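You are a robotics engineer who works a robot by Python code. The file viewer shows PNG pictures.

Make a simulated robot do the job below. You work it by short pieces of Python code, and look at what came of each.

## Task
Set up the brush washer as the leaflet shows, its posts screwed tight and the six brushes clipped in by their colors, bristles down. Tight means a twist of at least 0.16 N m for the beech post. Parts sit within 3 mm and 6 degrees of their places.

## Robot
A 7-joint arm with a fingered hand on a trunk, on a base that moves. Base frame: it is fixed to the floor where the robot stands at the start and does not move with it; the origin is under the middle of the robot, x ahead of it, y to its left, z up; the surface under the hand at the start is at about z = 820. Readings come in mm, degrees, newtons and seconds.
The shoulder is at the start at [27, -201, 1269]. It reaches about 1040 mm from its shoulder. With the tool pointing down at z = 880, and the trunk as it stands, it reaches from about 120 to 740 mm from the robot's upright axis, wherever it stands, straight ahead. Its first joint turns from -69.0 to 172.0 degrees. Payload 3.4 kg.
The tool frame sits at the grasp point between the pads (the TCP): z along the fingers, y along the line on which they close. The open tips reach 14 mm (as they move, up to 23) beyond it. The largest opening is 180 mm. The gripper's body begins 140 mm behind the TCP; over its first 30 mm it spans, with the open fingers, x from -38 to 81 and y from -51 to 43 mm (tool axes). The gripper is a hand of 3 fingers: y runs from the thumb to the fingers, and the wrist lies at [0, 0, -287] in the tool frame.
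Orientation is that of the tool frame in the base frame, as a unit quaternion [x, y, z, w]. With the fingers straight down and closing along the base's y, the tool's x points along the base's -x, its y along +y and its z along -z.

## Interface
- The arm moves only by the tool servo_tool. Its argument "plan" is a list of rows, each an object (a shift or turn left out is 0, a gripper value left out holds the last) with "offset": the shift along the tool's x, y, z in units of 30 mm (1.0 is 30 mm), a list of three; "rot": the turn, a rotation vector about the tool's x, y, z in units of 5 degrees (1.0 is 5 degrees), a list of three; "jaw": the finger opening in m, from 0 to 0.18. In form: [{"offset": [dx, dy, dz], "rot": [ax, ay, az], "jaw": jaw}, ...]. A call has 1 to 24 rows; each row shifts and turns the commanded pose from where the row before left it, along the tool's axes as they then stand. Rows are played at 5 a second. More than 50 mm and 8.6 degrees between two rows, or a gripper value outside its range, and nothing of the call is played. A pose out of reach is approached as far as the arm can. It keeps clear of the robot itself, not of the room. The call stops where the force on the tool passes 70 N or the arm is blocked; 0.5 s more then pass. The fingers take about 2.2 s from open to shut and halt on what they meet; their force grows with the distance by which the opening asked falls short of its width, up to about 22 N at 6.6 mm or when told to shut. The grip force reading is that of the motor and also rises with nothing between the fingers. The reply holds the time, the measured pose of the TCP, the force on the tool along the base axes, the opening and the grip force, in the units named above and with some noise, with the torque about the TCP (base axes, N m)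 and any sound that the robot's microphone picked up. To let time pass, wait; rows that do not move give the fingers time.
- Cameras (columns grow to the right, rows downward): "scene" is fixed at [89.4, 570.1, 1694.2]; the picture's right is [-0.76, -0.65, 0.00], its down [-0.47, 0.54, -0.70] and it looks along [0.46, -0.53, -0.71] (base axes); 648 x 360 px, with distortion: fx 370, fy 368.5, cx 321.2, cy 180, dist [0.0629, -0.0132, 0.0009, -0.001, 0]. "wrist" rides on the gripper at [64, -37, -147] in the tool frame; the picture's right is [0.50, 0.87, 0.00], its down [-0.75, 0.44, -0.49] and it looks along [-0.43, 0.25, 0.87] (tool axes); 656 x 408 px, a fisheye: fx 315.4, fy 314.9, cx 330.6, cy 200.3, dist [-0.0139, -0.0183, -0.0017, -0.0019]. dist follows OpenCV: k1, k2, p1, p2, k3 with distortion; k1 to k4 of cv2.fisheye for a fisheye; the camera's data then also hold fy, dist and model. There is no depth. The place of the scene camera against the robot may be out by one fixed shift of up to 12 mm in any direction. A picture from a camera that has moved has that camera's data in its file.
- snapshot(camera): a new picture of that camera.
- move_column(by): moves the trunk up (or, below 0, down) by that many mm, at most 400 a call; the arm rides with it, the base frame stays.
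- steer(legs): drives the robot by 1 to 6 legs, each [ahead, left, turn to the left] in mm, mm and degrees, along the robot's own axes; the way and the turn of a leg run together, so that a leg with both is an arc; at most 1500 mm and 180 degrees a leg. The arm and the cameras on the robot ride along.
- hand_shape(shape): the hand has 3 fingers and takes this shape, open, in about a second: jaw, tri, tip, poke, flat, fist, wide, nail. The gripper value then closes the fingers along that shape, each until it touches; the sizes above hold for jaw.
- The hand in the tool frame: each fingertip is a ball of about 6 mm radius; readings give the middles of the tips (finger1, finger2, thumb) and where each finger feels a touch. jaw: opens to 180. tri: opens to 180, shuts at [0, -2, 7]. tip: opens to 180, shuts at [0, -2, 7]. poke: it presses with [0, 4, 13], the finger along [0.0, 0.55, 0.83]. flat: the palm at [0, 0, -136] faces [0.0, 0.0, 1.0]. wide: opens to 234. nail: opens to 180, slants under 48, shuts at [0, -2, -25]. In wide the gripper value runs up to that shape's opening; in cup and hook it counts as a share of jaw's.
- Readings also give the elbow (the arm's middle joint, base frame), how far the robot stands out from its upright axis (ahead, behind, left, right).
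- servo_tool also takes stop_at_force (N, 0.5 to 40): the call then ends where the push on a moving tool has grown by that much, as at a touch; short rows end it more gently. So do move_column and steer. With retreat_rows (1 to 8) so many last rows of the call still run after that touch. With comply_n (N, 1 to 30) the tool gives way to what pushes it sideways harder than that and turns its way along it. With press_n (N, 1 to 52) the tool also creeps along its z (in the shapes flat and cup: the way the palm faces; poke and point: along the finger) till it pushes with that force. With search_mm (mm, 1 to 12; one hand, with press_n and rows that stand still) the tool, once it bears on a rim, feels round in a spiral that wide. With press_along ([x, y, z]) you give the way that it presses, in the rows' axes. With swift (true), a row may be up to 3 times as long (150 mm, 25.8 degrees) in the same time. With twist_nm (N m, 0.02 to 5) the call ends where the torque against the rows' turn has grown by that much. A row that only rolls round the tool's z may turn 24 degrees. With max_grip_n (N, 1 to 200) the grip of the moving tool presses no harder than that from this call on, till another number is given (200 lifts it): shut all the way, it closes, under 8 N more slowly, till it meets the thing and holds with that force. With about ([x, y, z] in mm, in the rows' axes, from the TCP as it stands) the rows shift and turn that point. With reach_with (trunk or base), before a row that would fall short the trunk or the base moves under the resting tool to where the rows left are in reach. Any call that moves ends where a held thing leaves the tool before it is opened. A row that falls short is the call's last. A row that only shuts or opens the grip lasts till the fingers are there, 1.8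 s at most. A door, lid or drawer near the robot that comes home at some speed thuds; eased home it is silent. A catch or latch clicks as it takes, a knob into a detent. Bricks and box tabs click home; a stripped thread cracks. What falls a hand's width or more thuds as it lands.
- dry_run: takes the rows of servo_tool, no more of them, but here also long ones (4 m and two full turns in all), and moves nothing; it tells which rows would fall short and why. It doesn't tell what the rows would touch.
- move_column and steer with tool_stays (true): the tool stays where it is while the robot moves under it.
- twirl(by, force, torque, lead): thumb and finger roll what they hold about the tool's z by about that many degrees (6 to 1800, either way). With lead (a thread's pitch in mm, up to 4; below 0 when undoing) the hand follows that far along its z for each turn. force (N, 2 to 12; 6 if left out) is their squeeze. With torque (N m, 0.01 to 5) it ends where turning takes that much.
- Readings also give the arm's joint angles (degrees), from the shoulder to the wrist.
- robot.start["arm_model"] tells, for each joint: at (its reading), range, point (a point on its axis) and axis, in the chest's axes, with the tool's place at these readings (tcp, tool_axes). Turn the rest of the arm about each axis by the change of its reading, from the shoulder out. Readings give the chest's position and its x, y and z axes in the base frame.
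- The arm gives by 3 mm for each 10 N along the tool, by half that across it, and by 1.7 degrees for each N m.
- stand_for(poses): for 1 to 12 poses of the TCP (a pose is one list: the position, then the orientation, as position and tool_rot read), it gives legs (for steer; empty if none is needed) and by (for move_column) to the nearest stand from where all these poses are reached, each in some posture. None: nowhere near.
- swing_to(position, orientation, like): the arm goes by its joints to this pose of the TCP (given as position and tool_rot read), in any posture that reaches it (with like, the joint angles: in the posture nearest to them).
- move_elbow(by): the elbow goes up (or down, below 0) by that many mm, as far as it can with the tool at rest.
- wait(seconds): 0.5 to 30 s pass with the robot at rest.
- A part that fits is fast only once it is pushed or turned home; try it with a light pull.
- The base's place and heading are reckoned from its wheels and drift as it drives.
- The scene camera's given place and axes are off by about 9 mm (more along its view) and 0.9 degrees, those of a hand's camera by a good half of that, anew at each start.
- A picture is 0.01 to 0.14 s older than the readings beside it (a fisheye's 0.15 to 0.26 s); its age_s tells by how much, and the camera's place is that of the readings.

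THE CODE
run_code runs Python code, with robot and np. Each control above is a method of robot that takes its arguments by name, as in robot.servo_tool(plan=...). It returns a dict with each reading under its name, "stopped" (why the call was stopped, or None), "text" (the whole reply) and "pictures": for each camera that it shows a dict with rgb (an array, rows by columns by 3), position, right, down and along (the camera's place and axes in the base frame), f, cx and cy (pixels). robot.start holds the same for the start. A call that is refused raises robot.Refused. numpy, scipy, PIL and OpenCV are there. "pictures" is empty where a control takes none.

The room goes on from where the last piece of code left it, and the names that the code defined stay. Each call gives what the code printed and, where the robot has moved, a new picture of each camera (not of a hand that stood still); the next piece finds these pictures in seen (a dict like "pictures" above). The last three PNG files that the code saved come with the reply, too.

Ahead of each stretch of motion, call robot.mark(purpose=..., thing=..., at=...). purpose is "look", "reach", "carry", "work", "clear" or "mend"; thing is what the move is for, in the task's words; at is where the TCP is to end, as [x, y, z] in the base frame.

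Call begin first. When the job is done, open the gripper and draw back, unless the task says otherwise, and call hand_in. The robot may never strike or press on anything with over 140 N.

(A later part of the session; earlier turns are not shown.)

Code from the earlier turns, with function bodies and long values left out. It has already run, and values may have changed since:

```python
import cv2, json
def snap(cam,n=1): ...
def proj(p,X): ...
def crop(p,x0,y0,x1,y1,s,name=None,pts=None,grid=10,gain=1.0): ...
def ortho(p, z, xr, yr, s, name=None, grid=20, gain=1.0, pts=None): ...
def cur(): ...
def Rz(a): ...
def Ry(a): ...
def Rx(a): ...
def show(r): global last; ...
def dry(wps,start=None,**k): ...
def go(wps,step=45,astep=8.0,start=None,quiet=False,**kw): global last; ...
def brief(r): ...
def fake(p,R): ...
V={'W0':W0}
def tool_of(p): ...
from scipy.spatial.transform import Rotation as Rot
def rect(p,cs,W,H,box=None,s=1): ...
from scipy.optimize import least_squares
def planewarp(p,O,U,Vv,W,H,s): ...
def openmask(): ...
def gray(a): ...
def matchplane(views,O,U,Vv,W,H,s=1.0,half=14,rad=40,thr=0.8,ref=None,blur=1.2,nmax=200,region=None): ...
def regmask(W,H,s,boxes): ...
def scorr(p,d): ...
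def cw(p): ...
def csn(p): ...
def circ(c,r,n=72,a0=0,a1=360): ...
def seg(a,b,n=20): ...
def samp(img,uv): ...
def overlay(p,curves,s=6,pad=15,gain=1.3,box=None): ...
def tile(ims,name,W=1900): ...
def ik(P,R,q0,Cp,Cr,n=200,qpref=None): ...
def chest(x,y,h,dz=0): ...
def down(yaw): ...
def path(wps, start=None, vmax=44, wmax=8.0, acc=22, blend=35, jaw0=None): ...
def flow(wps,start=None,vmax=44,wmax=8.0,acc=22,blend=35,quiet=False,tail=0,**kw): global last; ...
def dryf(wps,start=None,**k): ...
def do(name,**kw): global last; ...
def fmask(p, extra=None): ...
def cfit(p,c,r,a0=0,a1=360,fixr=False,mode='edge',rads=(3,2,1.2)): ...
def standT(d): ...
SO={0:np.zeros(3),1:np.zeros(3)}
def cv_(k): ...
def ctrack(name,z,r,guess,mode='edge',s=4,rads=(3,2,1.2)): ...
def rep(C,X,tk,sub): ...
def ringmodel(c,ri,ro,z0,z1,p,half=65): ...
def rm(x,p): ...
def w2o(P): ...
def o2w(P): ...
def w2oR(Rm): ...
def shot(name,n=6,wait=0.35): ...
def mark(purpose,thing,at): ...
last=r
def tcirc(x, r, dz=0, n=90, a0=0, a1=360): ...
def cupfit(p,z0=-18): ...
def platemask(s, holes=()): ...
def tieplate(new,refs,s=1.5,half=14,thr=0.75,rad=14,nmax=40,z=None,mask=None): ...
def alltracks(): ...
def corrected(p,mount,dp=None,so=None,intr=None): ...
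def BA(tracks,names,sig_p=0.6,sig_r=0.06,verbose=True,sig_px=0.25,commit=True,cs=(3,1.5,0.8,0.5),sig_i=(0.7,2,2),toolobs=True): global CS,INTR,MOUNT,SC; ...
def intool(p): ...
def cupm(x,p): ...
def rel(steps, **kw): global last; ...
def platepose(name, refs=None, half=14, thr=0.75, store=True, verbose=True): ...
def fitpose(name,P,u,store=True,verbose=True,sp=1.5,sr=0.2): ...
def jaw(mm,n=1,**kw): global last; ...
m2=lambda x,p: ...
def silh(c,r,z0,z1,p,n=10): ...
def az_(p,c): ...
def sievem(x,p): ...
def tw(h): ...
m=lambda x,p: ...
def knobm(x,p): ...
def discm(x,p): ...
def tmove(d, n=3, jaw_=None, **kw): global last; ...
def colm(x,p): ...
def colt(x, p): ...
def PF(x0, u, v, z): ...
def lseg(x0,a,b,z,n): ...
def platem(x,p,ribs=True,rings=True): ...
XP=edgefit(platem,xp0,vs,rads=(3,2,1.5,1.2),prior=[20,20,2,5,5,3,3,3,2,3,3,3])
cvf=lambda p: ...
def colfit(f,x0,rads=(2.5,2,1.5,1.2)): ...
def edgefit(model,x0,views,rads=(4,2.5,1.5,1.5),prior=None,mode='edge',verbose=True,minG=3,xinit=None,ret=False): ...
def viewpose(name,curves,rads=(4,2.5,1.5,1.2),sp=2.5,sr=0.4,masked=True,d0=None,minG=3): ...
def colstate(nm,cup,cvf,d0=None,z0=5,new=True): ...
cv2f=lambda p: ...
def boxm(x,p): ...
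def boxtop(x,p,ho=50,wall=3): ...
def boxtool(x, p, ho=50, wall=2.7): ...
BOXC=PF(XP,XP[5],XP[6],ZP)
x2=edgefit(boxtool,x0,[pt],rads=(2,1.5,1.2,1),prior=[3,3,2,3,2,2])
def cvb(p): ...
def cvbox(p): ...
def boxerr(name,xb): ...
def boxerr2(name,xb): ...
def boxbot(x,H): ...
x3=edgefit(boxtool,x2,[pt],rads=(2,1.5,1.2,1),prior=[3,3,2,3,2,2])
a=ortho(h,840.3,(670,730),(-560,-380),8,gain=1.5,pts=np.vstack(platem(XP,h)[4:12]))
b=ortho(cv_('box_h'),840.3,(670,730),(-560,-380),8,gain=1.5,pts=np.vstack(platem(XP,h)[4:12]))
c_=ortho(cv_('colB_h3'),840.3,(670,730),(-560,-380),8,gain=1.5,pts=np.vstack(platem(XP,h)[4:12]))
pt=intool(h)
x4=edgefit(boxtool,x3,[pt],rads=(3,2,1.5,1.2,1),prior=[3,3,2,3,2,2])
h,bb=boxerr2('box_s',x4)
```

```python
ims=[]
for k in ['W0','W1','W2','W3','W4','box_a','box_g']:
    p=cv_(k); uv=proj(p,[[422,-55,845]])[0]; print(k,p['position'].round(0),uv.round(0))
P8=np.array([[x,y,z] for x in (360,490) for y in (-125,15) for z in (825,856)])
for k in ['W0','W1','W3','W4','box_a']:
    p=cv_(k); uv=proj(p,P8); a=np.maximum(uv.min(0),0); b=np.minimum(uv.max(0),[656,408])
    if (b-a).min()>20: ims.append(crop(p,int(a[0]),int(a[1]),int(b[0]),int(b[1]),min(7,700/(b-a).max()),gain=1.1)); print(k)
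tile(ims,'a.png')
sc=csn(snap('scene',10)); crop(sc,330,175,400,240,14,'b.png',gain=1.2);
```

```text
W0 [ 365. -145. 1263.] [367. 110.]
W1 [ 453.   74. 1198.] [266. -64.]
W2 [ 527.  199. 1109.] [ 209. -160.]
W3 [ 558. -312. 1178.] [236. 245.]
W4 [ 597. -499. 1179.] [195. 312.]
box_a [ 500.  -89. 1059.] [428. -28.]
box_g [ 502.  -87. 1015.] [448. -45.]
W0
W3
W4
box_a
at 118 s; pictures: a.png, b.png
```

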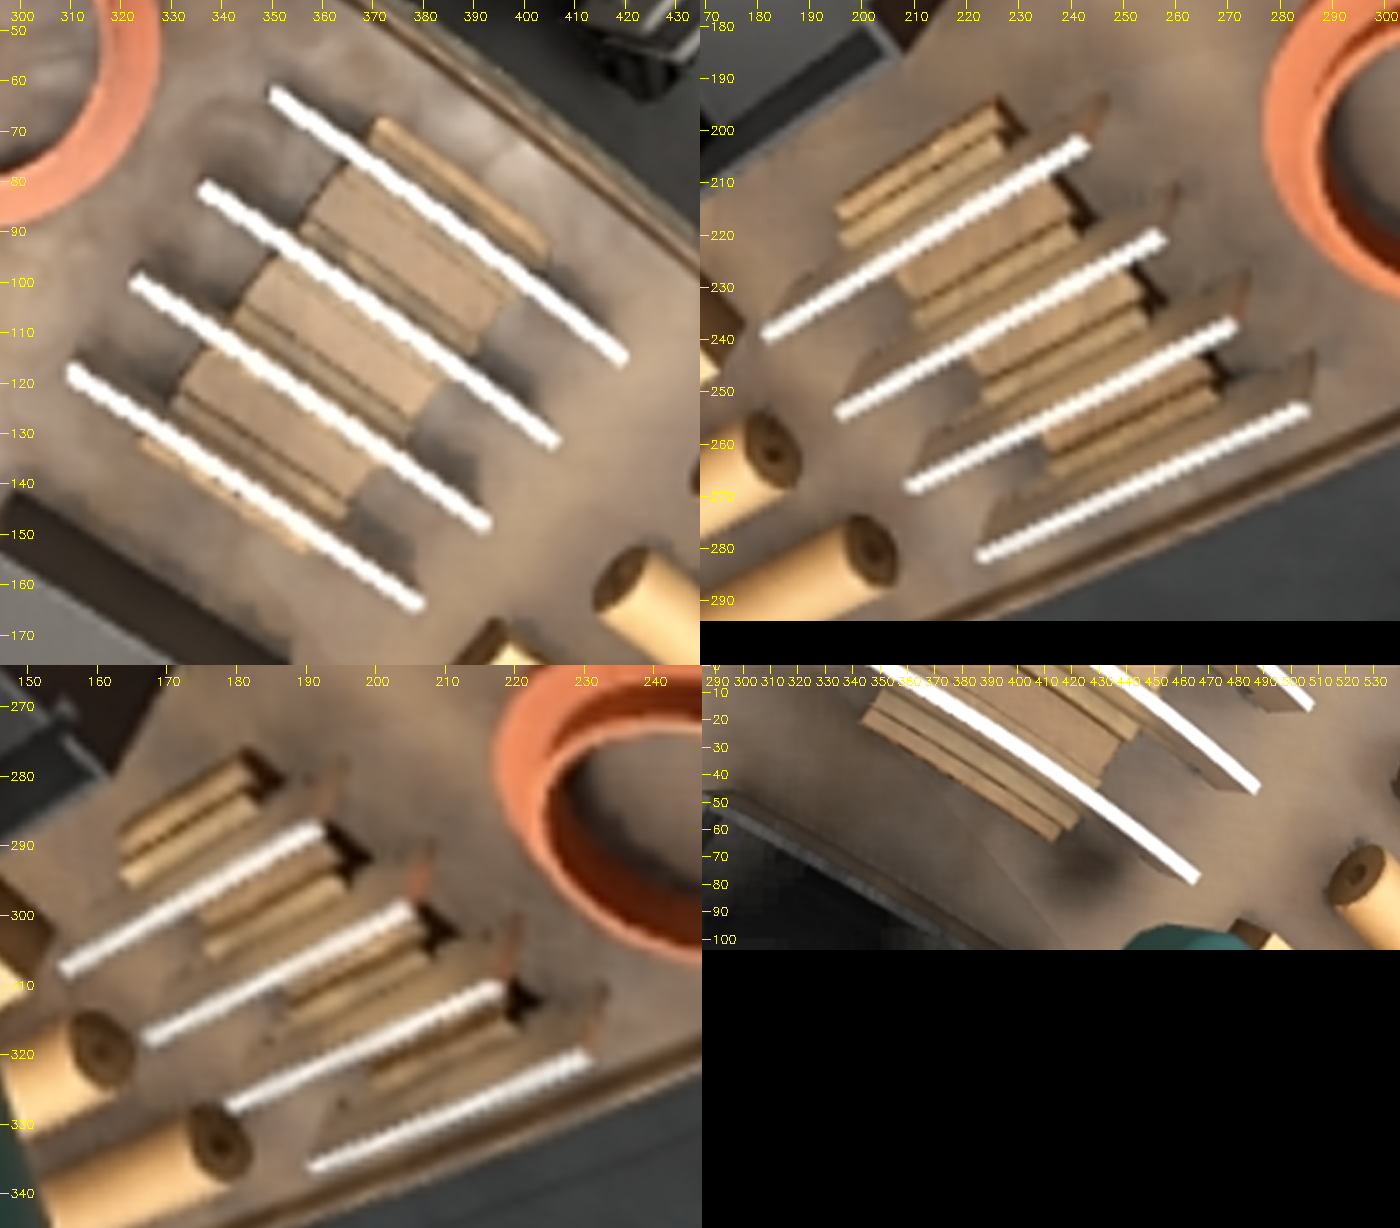

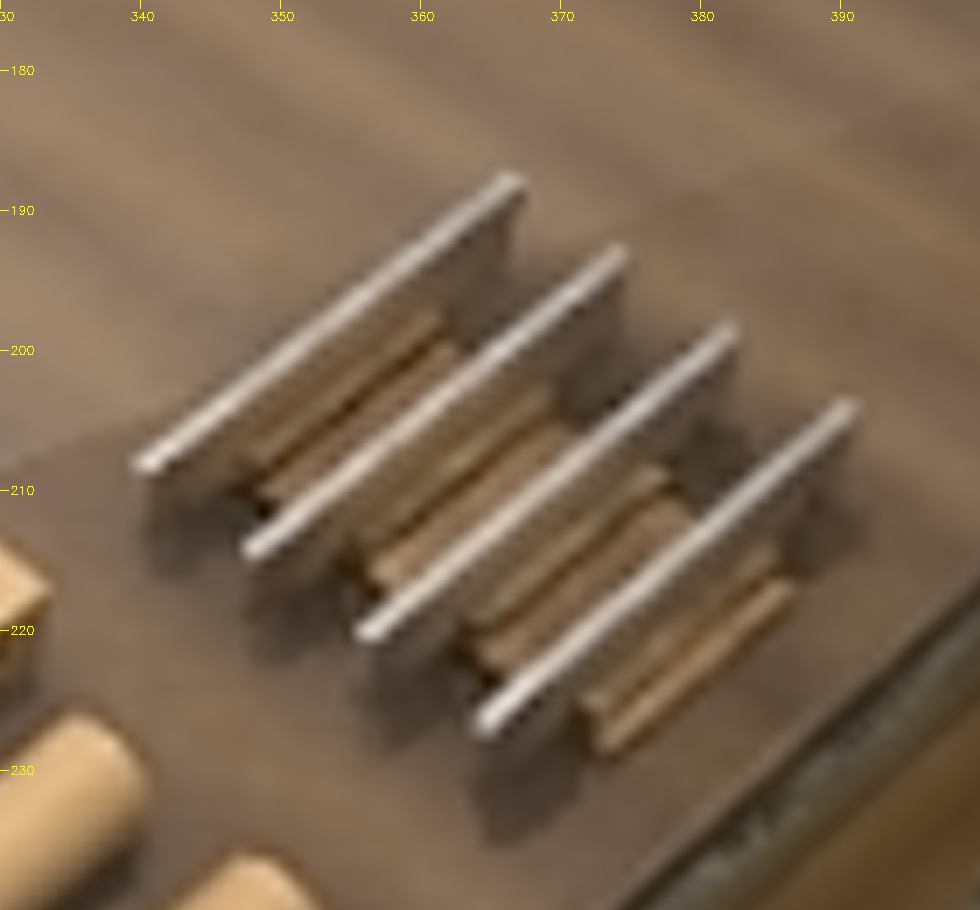

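```python
def slatm(x,p,idx=range(4),ends=True):
    x0=x[:3]; z,sp,th,hl=x[3:7]; out=[]
    for i in idx:
        u=(1.5-i)*sp
        out+=[lseg(x0,(u+th/2,-hl+4),(u+th/2,hl-4),z,24),lseg(x0,(u-th/2,-hl+4),(u-th/2,hl-4),z,24)]
        if ends: out+=[lseg(x0,(u-.8,hl),(u+.8,hl),z,3),lseg(x0,(u-.8,-hl),(u+.8,-hl),z,3)]
    return out
vs=[cv_(k) for k in ['W0','W3','W4','box_a','box_g']]
XS=edgefit(slatm,[427,-54,-4.9,854,30.3,4,59.5],vs,rads=(2,1.5,1.2,1),prior=[3,3,2,3,1,1,2],minG=20)
tile([overlay(p,slatm(XS,p),s=5,gain=1.0) for p in vs[:3]]+[crop(vs[4],330,0,550,100,5,pts=proj(vs[4],np.vstack(slatm(XS,vs[4]))))],'a.png')
p=vs[4]; crop(p,440,0,550,100,12,'b.png',gain=1.2)
for k in ['sieveA_g3','sieveB_g','colB_g2','cupA_g']: print(k,V[k]['rd']['opening'],V[k]['rd']['fingertips'])
p=V['sieveB_g']; crop(p,200,60,460,300,5,'c.png',gain=1.3);
```

```text
[427.9  -54.08  -4.47 854.31  30.13   4.67  59.47] n 680 med 0.11
sieveA_g3 11.4 [[9.7, 5.7, 6.9], [-8.3, 5.4, 7.1], [-0.2, -9.6, 7.2]]
sieveB_g 33.4 [[20.4, 12.1, 7.6], [-19.8, 11.3, 7.5], [0.0, -22.7, 6.8]]
colB_g2 72.0 [[37.7, 22.1, 6.9], [-37.1, 21.8, 6.9], [-0.1, -40.6, 6.4]]
cupA_g 86.0 [[43.9, 25.2, 7.3], [-43.7, 24.5, 7.3], [-0.7, -48.6, 7.5]]
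at 118 s; pictures: a.png, b.png, c.png
```

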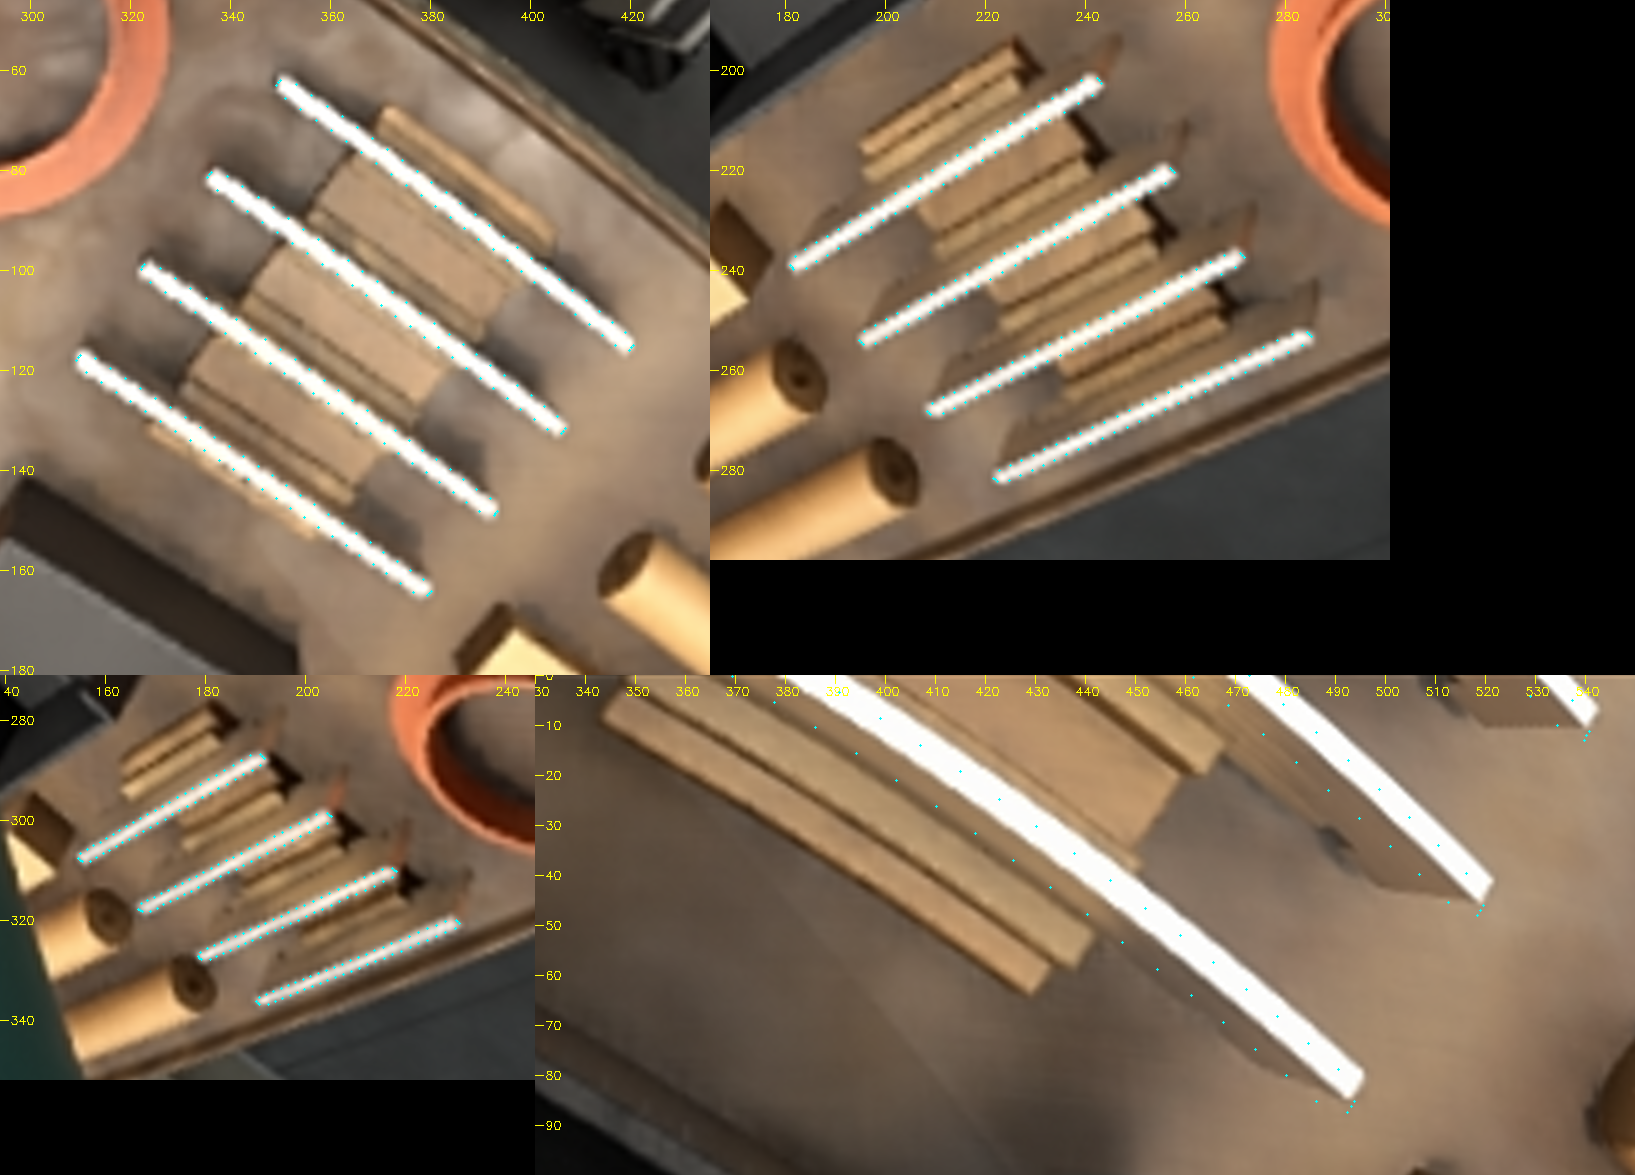

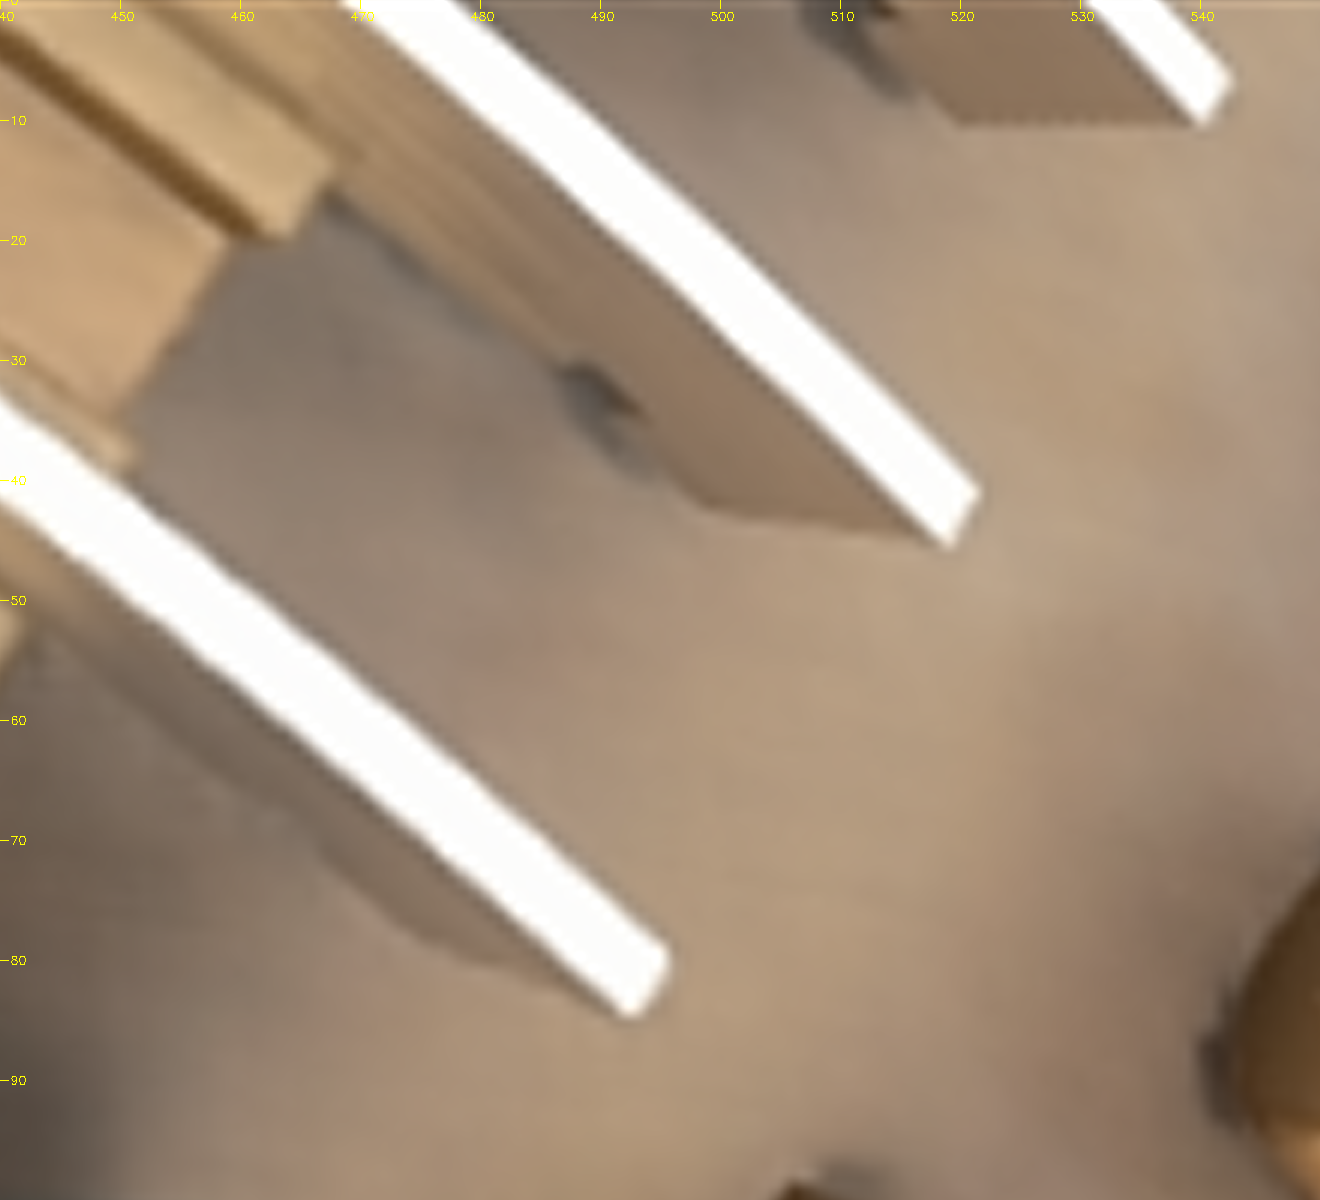

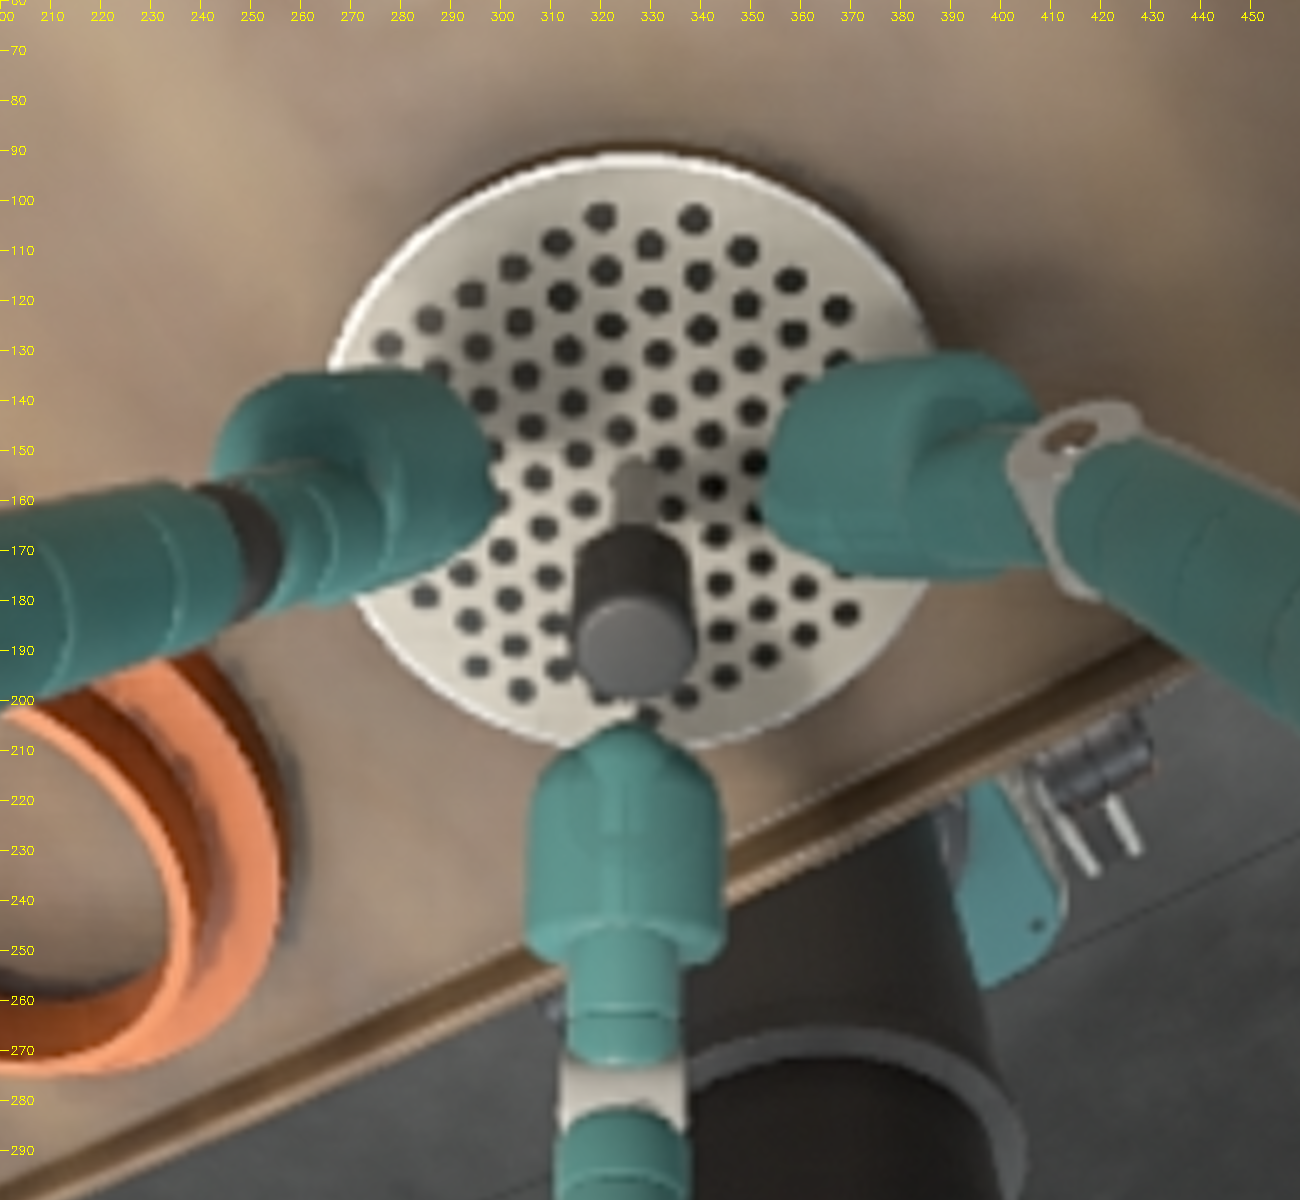

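```python
from scipy.spatial import ConvexHull
pt=intool(cv_('sieveB_g'))
SIL={2:[(243,150),(246,143),(252,137),(258,135),(270,134),(282,134),(290,137),(295,142),(298,150),(300,160),(297,165),(290,171),(280,175),(270,179),(263,181)],
0:[(352,157),(354,148),(358,140),(365,135),(380,132),(393,130.5),(400,133),(405,138),(407,144),(353,163),(358,168),(365,173),(375,175),(392,176),(400,174)],
1:[(326,205),(320,207),(313,212),(308,218),(305.5,228),(305,245),(308,250),(313,253),(333,207),(340,214),(343.5,222),(345,232),(345,245),(342,250),(337,253)]}
def padpts(x,rb,az,zb=7.2):
    al,e,s0,s1,R,rn=x
    er=np.array([np.cos(np.radians(az)),np.sin(np.radians(az)),0]); et=np.array([-er[1],er[0],0]); ez=np.array([0,0,1.])
    a=np.radians(al); back=er*np.sin(a)-ez*np.cos(a); out=er*np.cos(a)+ez*np.sin(a)
    c=er*rb+ez*zb+e*out; th=np.linspace(0,2*np.pi,36,endpoint=False); P=[]
    prof=[(s1,R-1.5),(s1-1.5,R),(s0,R)]+[(s0-(s0+rn)*np.sin(t),R*np.cos(t)) for t in np.radians([15,30,45,60,75,88])]
    for s,r in prof: P.append(c+s*back+r*(np.cos(th)[:,None]*out+np.sin(th)[:,None]*et))
    return np.vstack(P)
def res(x):
    o=[]
    for k,az in ((0,30),(1,150),(2,270)):
        uv=proj(pt,padpts(x,23.0,az)); H=ConvexHull(uv); q=np.array(SIL[k],float)
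        o.append((q@H.equations[:,:2].T+H.equations[:,2]).max(1))
    return np.concatenate(o)
for a0 in (25,40,55):
    s=least_squares(res,[a0,0,4,20,11,6],loss='soft_l1'); print(s.x.round(1),np.abs(s.fun).mean().round(2))
PADX=s.x
P=padpts(PADX,0,0); print('radial',P[:,0].min().round(1),P[:,0].max().round(1),'z',P[:,2].min().round(1),P[:,2].max().round(1))
for z in range(-15,20,3):
    m=P[:,2]>=z
    if m.any(): print(z,P[m,0].max().round(1),P[m,0].min().round(1))
crop(pt,220,110,430,270,7,'a.png',pts=np.vstack([proj(pt,padpts(PADX,23,az)) for az in (30,150,270)]),gain=1.2);
```

```text
[41.7  5.2  4.2 20.  11.3  7.6] 1.19
[41.7  5.2  4.2 20.  11.3  7.6] 1.19
[41.7  5.2  4.2 20.  11.3  7.6] 1.19
radial -4.8 24.6 z -10.8 19.1
-15 24.6 -4.8
-12 24.6 -4.8
-9 24.6 -4.8
-6 24.6 -4.8
-3 24.6 -4.8
0 24.6 -4.8
3 24.6 -4.8
6 15.1 -4.8
9 15.1 -4.3
12 15.1 -3.4
15 15.1 -2.0
18 10.1 3.1
at 118 s; pictures: a.png
```

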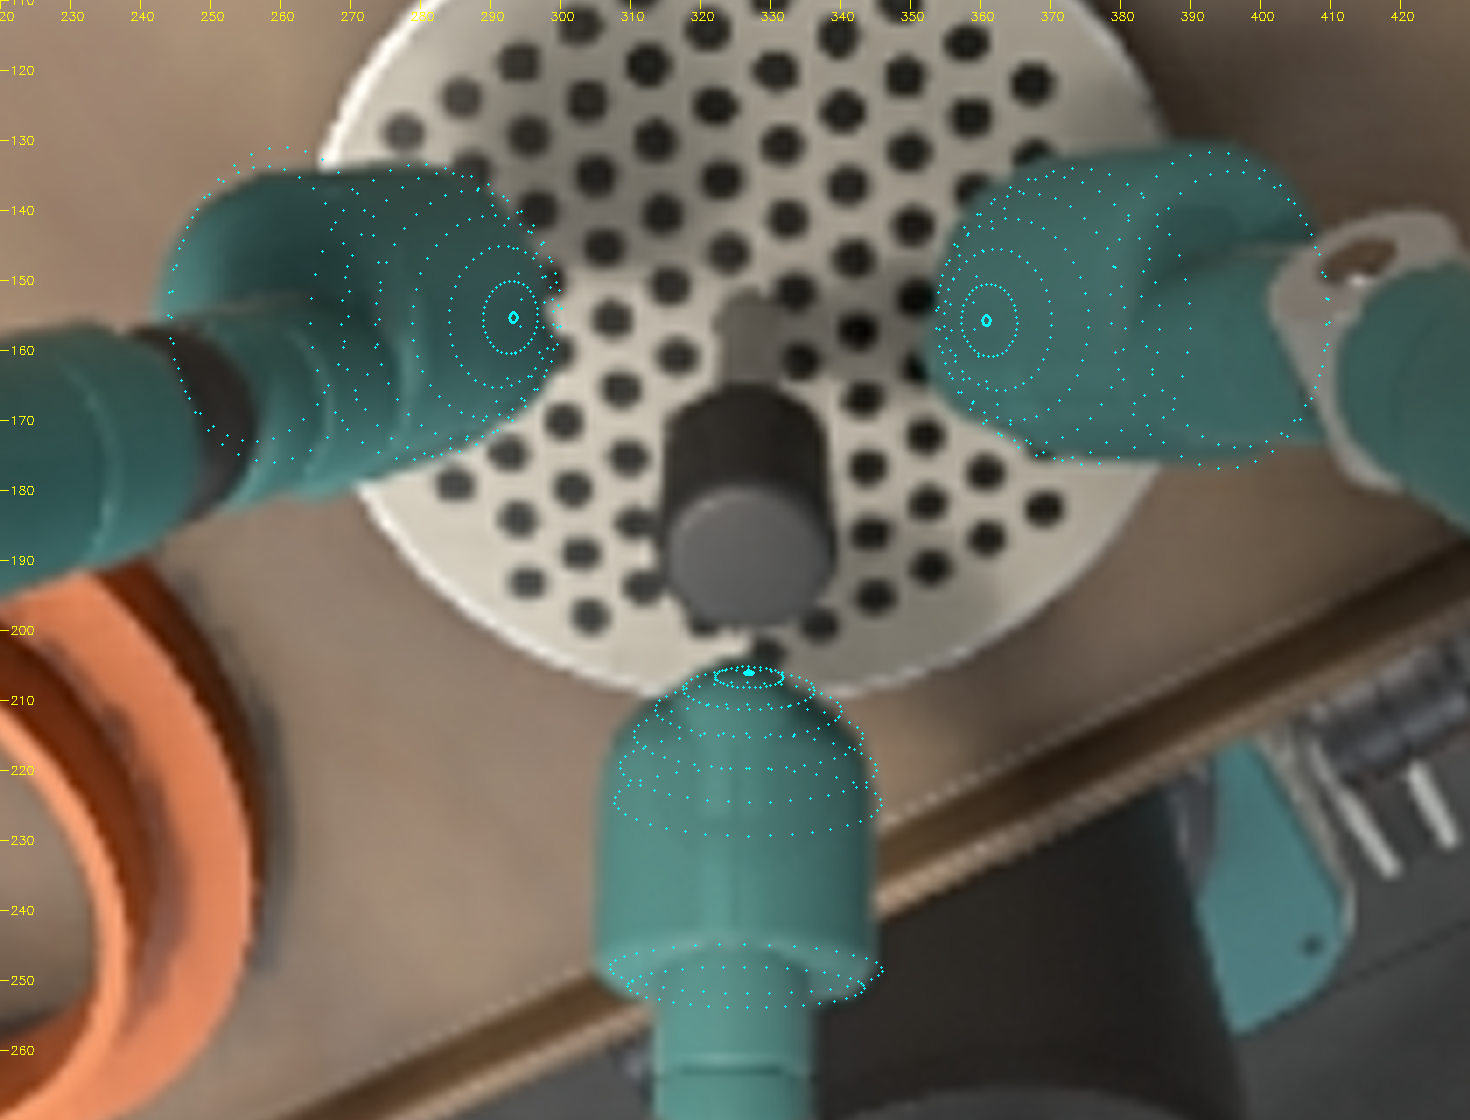

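```python
def planeimg(p,O,U,Vv,ur,vr,s,gain=1.3,grid=5):
    uu,vv=np.meshgrid(ur[0]+np.arange(int((ur[1]-ur[0])*s))/s, vr[1]-np.arange(int((vr[1]-vr[0])*s))/s)
    X=np.array(O)+uu.reshape(-1,1)*np.array(U)+vv.reshape(-1,1)*np.array(Vv)
    uv=proj(p,X).astype(np.float32); H,W=uu.shape
    o=cv2.remap(np.asarray(p['rgb'],np.float32),uv[:,0].reshape(H,W),uv[:,1].reshape(H,W),cv2.INTER_CUBIC)
    o=np.clip(255*(np.clip(o,0,255)/255)**(1/gain),0,255).astype(np.uint8).copy()
    if grid:
        us=range(int(np.ceil(ur[0]/grid))*grid,int(ur[1]),grid); vs_=range(int(np.ceil(vr[0]/grid))*grid,int(vr[1]),grid)
        for u in us:
            c=int((u-ur[0])*s); cv2.putText(o,str(u),(c-10,12),0,0.38,(255,255,0),1)
            for v in vs_: cv2.circle(o,(c,int((vr[1]-v)*s)),1,(255,255,0),-1)
        for v in vs_: cv2.putText(o,str(v),(2,int((vr[1]-v)*s)+4),0,0.38,(255,255,0),1)
    return o
pt=intool(shot('box_s2',n=16))
Rm=Rot.from_rotvec(np.radians([x4[4],x4[5],0])).as_matrix()@Rz(x4[3])
a=planeimg(pt,x4[:3]+Rm@[0,47.3,0],Rm@[-1,0,0],Rm@[0,0,-1],(-55,55),(-15,12),15,gain=2.2)
b=planeimg(pt,x4[:3],Rm@[-1,0,0],Rm@[0,1,0],(-55,55),(38,58),15,gain=2.2)
c=planeimg(pt,x4[:3],Rm@[-1,0,0],Rm@[0,1,0],(-55,55),(-58,-38),15,gain=2.2)
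tile([a,b,c],'a.png')
# the slats' faces
ims=[]
for k,i,du in (('box_g',1,-3.2),('box_a',1,-3.2),('W3',3,0),('W4',3,0),('W3',0,0)):
    p=cv_(k); O=PF(XS[:3],(1.5-i)*XS[4]+2+du,0,XS[3]); U=PF([0,0,XS[2]],0,1,0)
    ims.append(planeimg(p,O,U,[0,0,1],(-70,70),(-40,6),6.5,gain=1.1,grid=10))
tile(ims,'b.png')
```

```text
at 118 s; pictures: a.png, b.png
```

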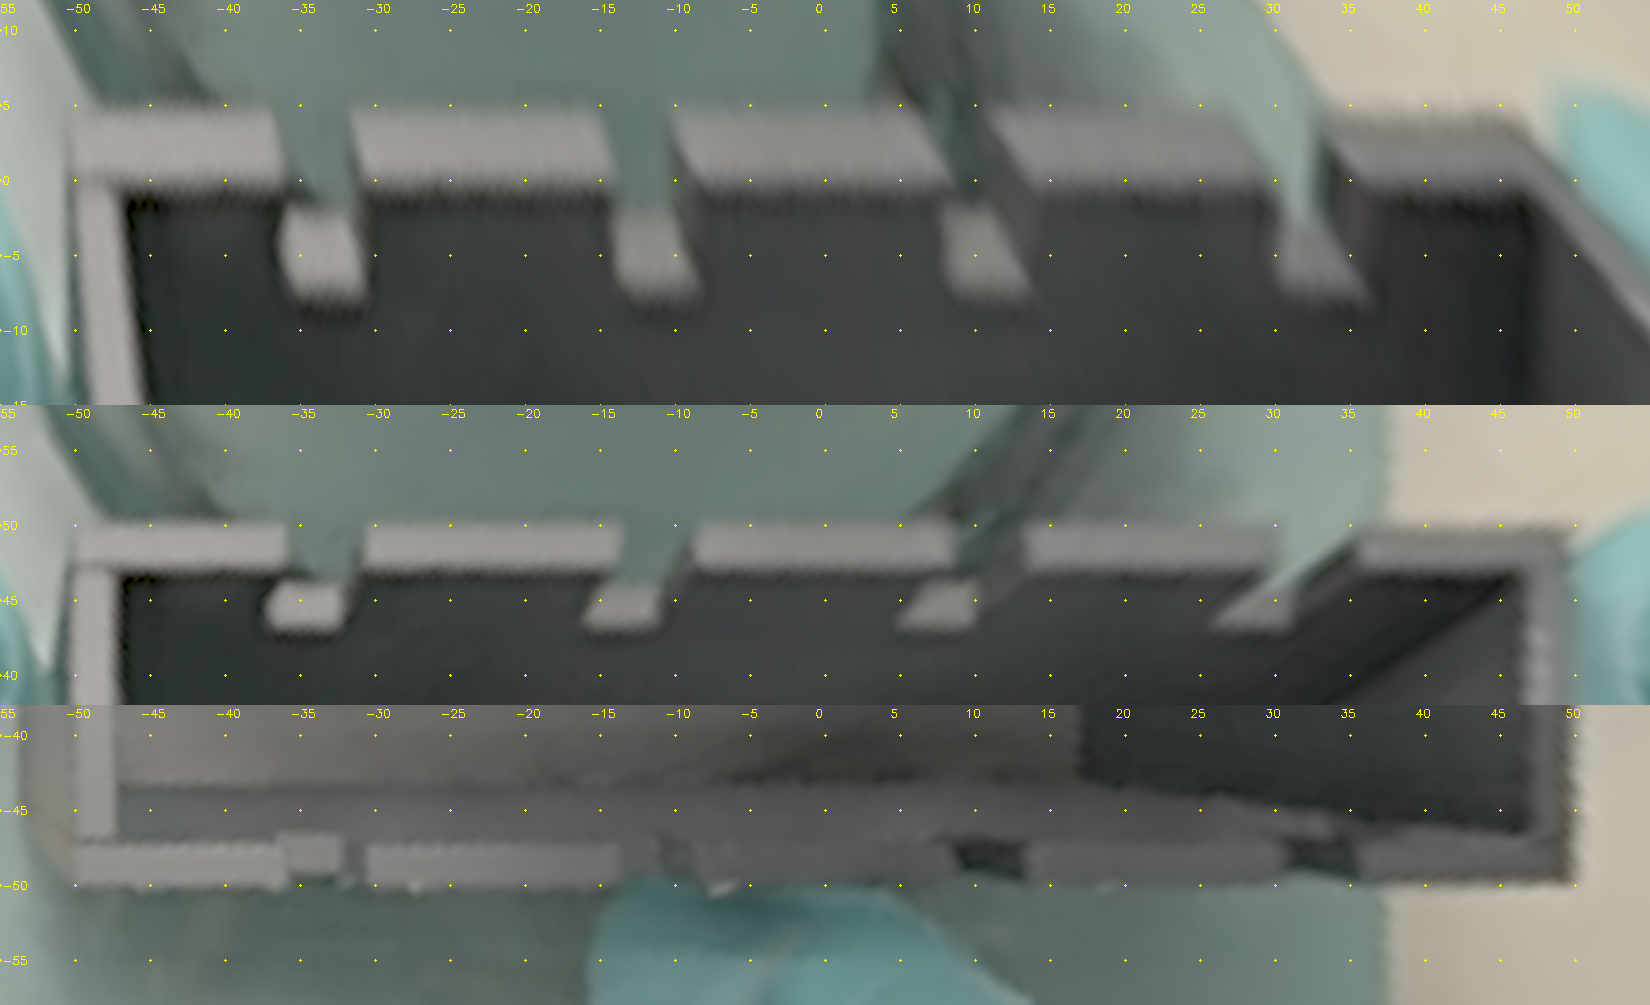

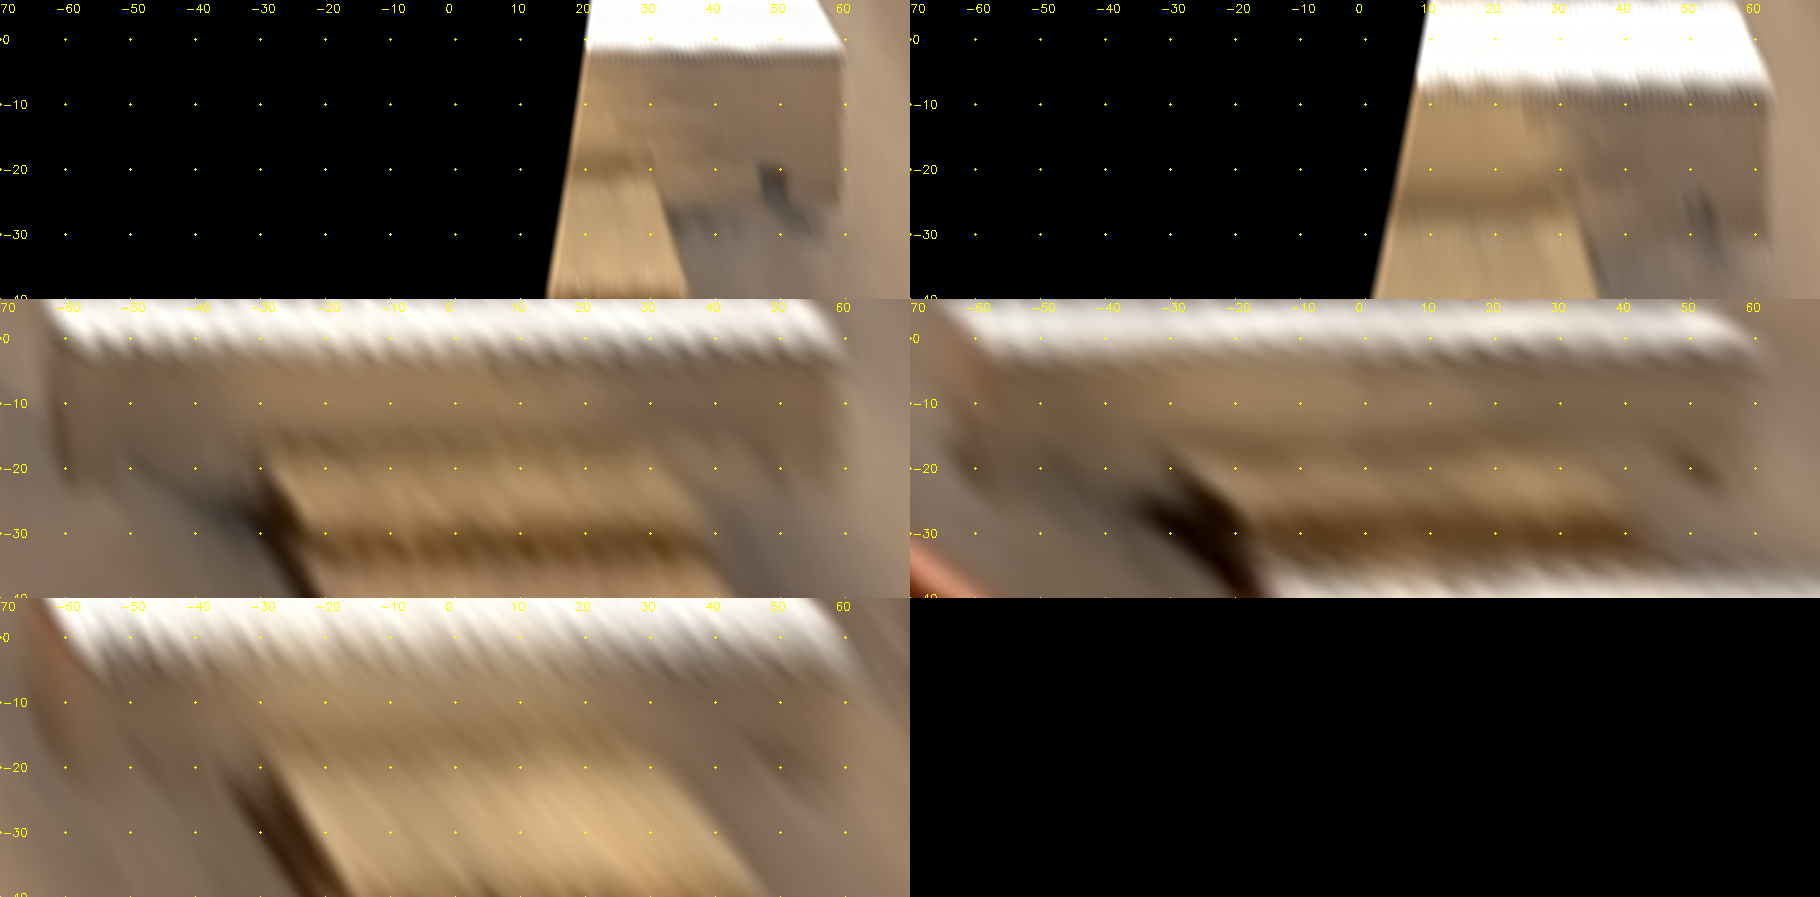

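```python
p0,R0=cur()
S0=PF(XS[:3],1.5*XS[4],0,XS[3]); print(S0)
Rs_=down(90+XS[2]-SO[1][2])
hov=w2o(S0)+[0,0,40]
wps=[(p0+[0,0,75],R0,None),([600,-330,965],down(25),26),(hov+[0,-10,35],Rs_,26),(hov,Rs_,26)]
dryf(wps)
mark('clear','black box',p0+[0,0,75])
do('hand_shape',shape='nail')
h=shot('box_r')
```

```text
[472.95647337 -57.59948668 854.30595217]
16 rows; every row is in reach
t 119.2 stopped: None | pos [749.0, -436.6, 873.1] z [-0.004 -0.006 -1.   ] y [ 0.074  0.997 -0.006] F [0.1, 0.6, -0.3] T [-0.03, 0.0, 0.01] open 179.5 gf 0.0
   q [79.4, 29.7, -81.9, 45.6, -99.4, 84.6, 105.7] tips [[83.0, 48.2, 6.9], [-82.5, 48.3, 8.3], [-0.2, -94.7, 9.1]]
at 119 s; pictures: scene, wrist
```

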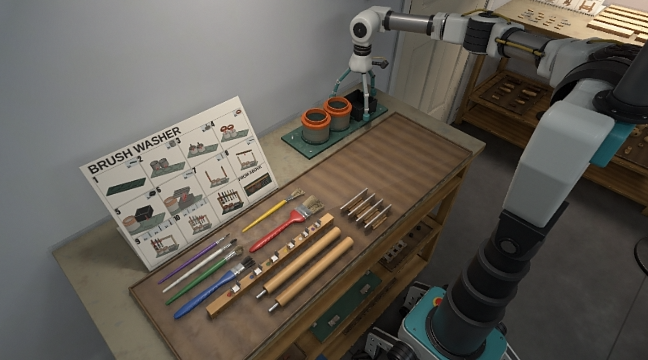

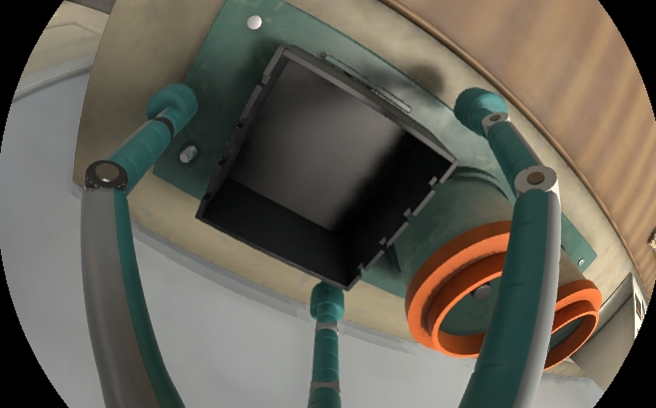

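```python
mark('reach','slat',w2o(S0)+[0,0,-25])
wps=[(p0+[0,0,85],R0,None),([600,-330,970],down(25),26),(hov+[0,-10,35],Rs_,26),(hov,Rs_,26)]
r=flow(wps,blend=45)
h=shot('sl0_a',n=10)
crop(h,180,40,480,320,5,'a.png',gain=1.2);
```

```text
t 123.5 stopped: None | pos [476.9, -54.6, 896.3] z [ 0.002  0.004 -1.   ] y [-0.997  0.083 -0.001] F [-0.4, 0.6, -0.7] T [0.0, 0.0, 0.01] open 26.3 gf 0.1
   q [79.3, 10.1, -89.2, 95.0, -102.2, 89.6, 85.5] tips [[16.7, 10.3, -24.7], [-16.7, 10.0, -25.8], [0.2, -19.4, -24.9]]
    {"joints allow a turn about the tool's z of": [100.0, -250.0]}
at 124 s; pictures: scene, wrist, a.png
```

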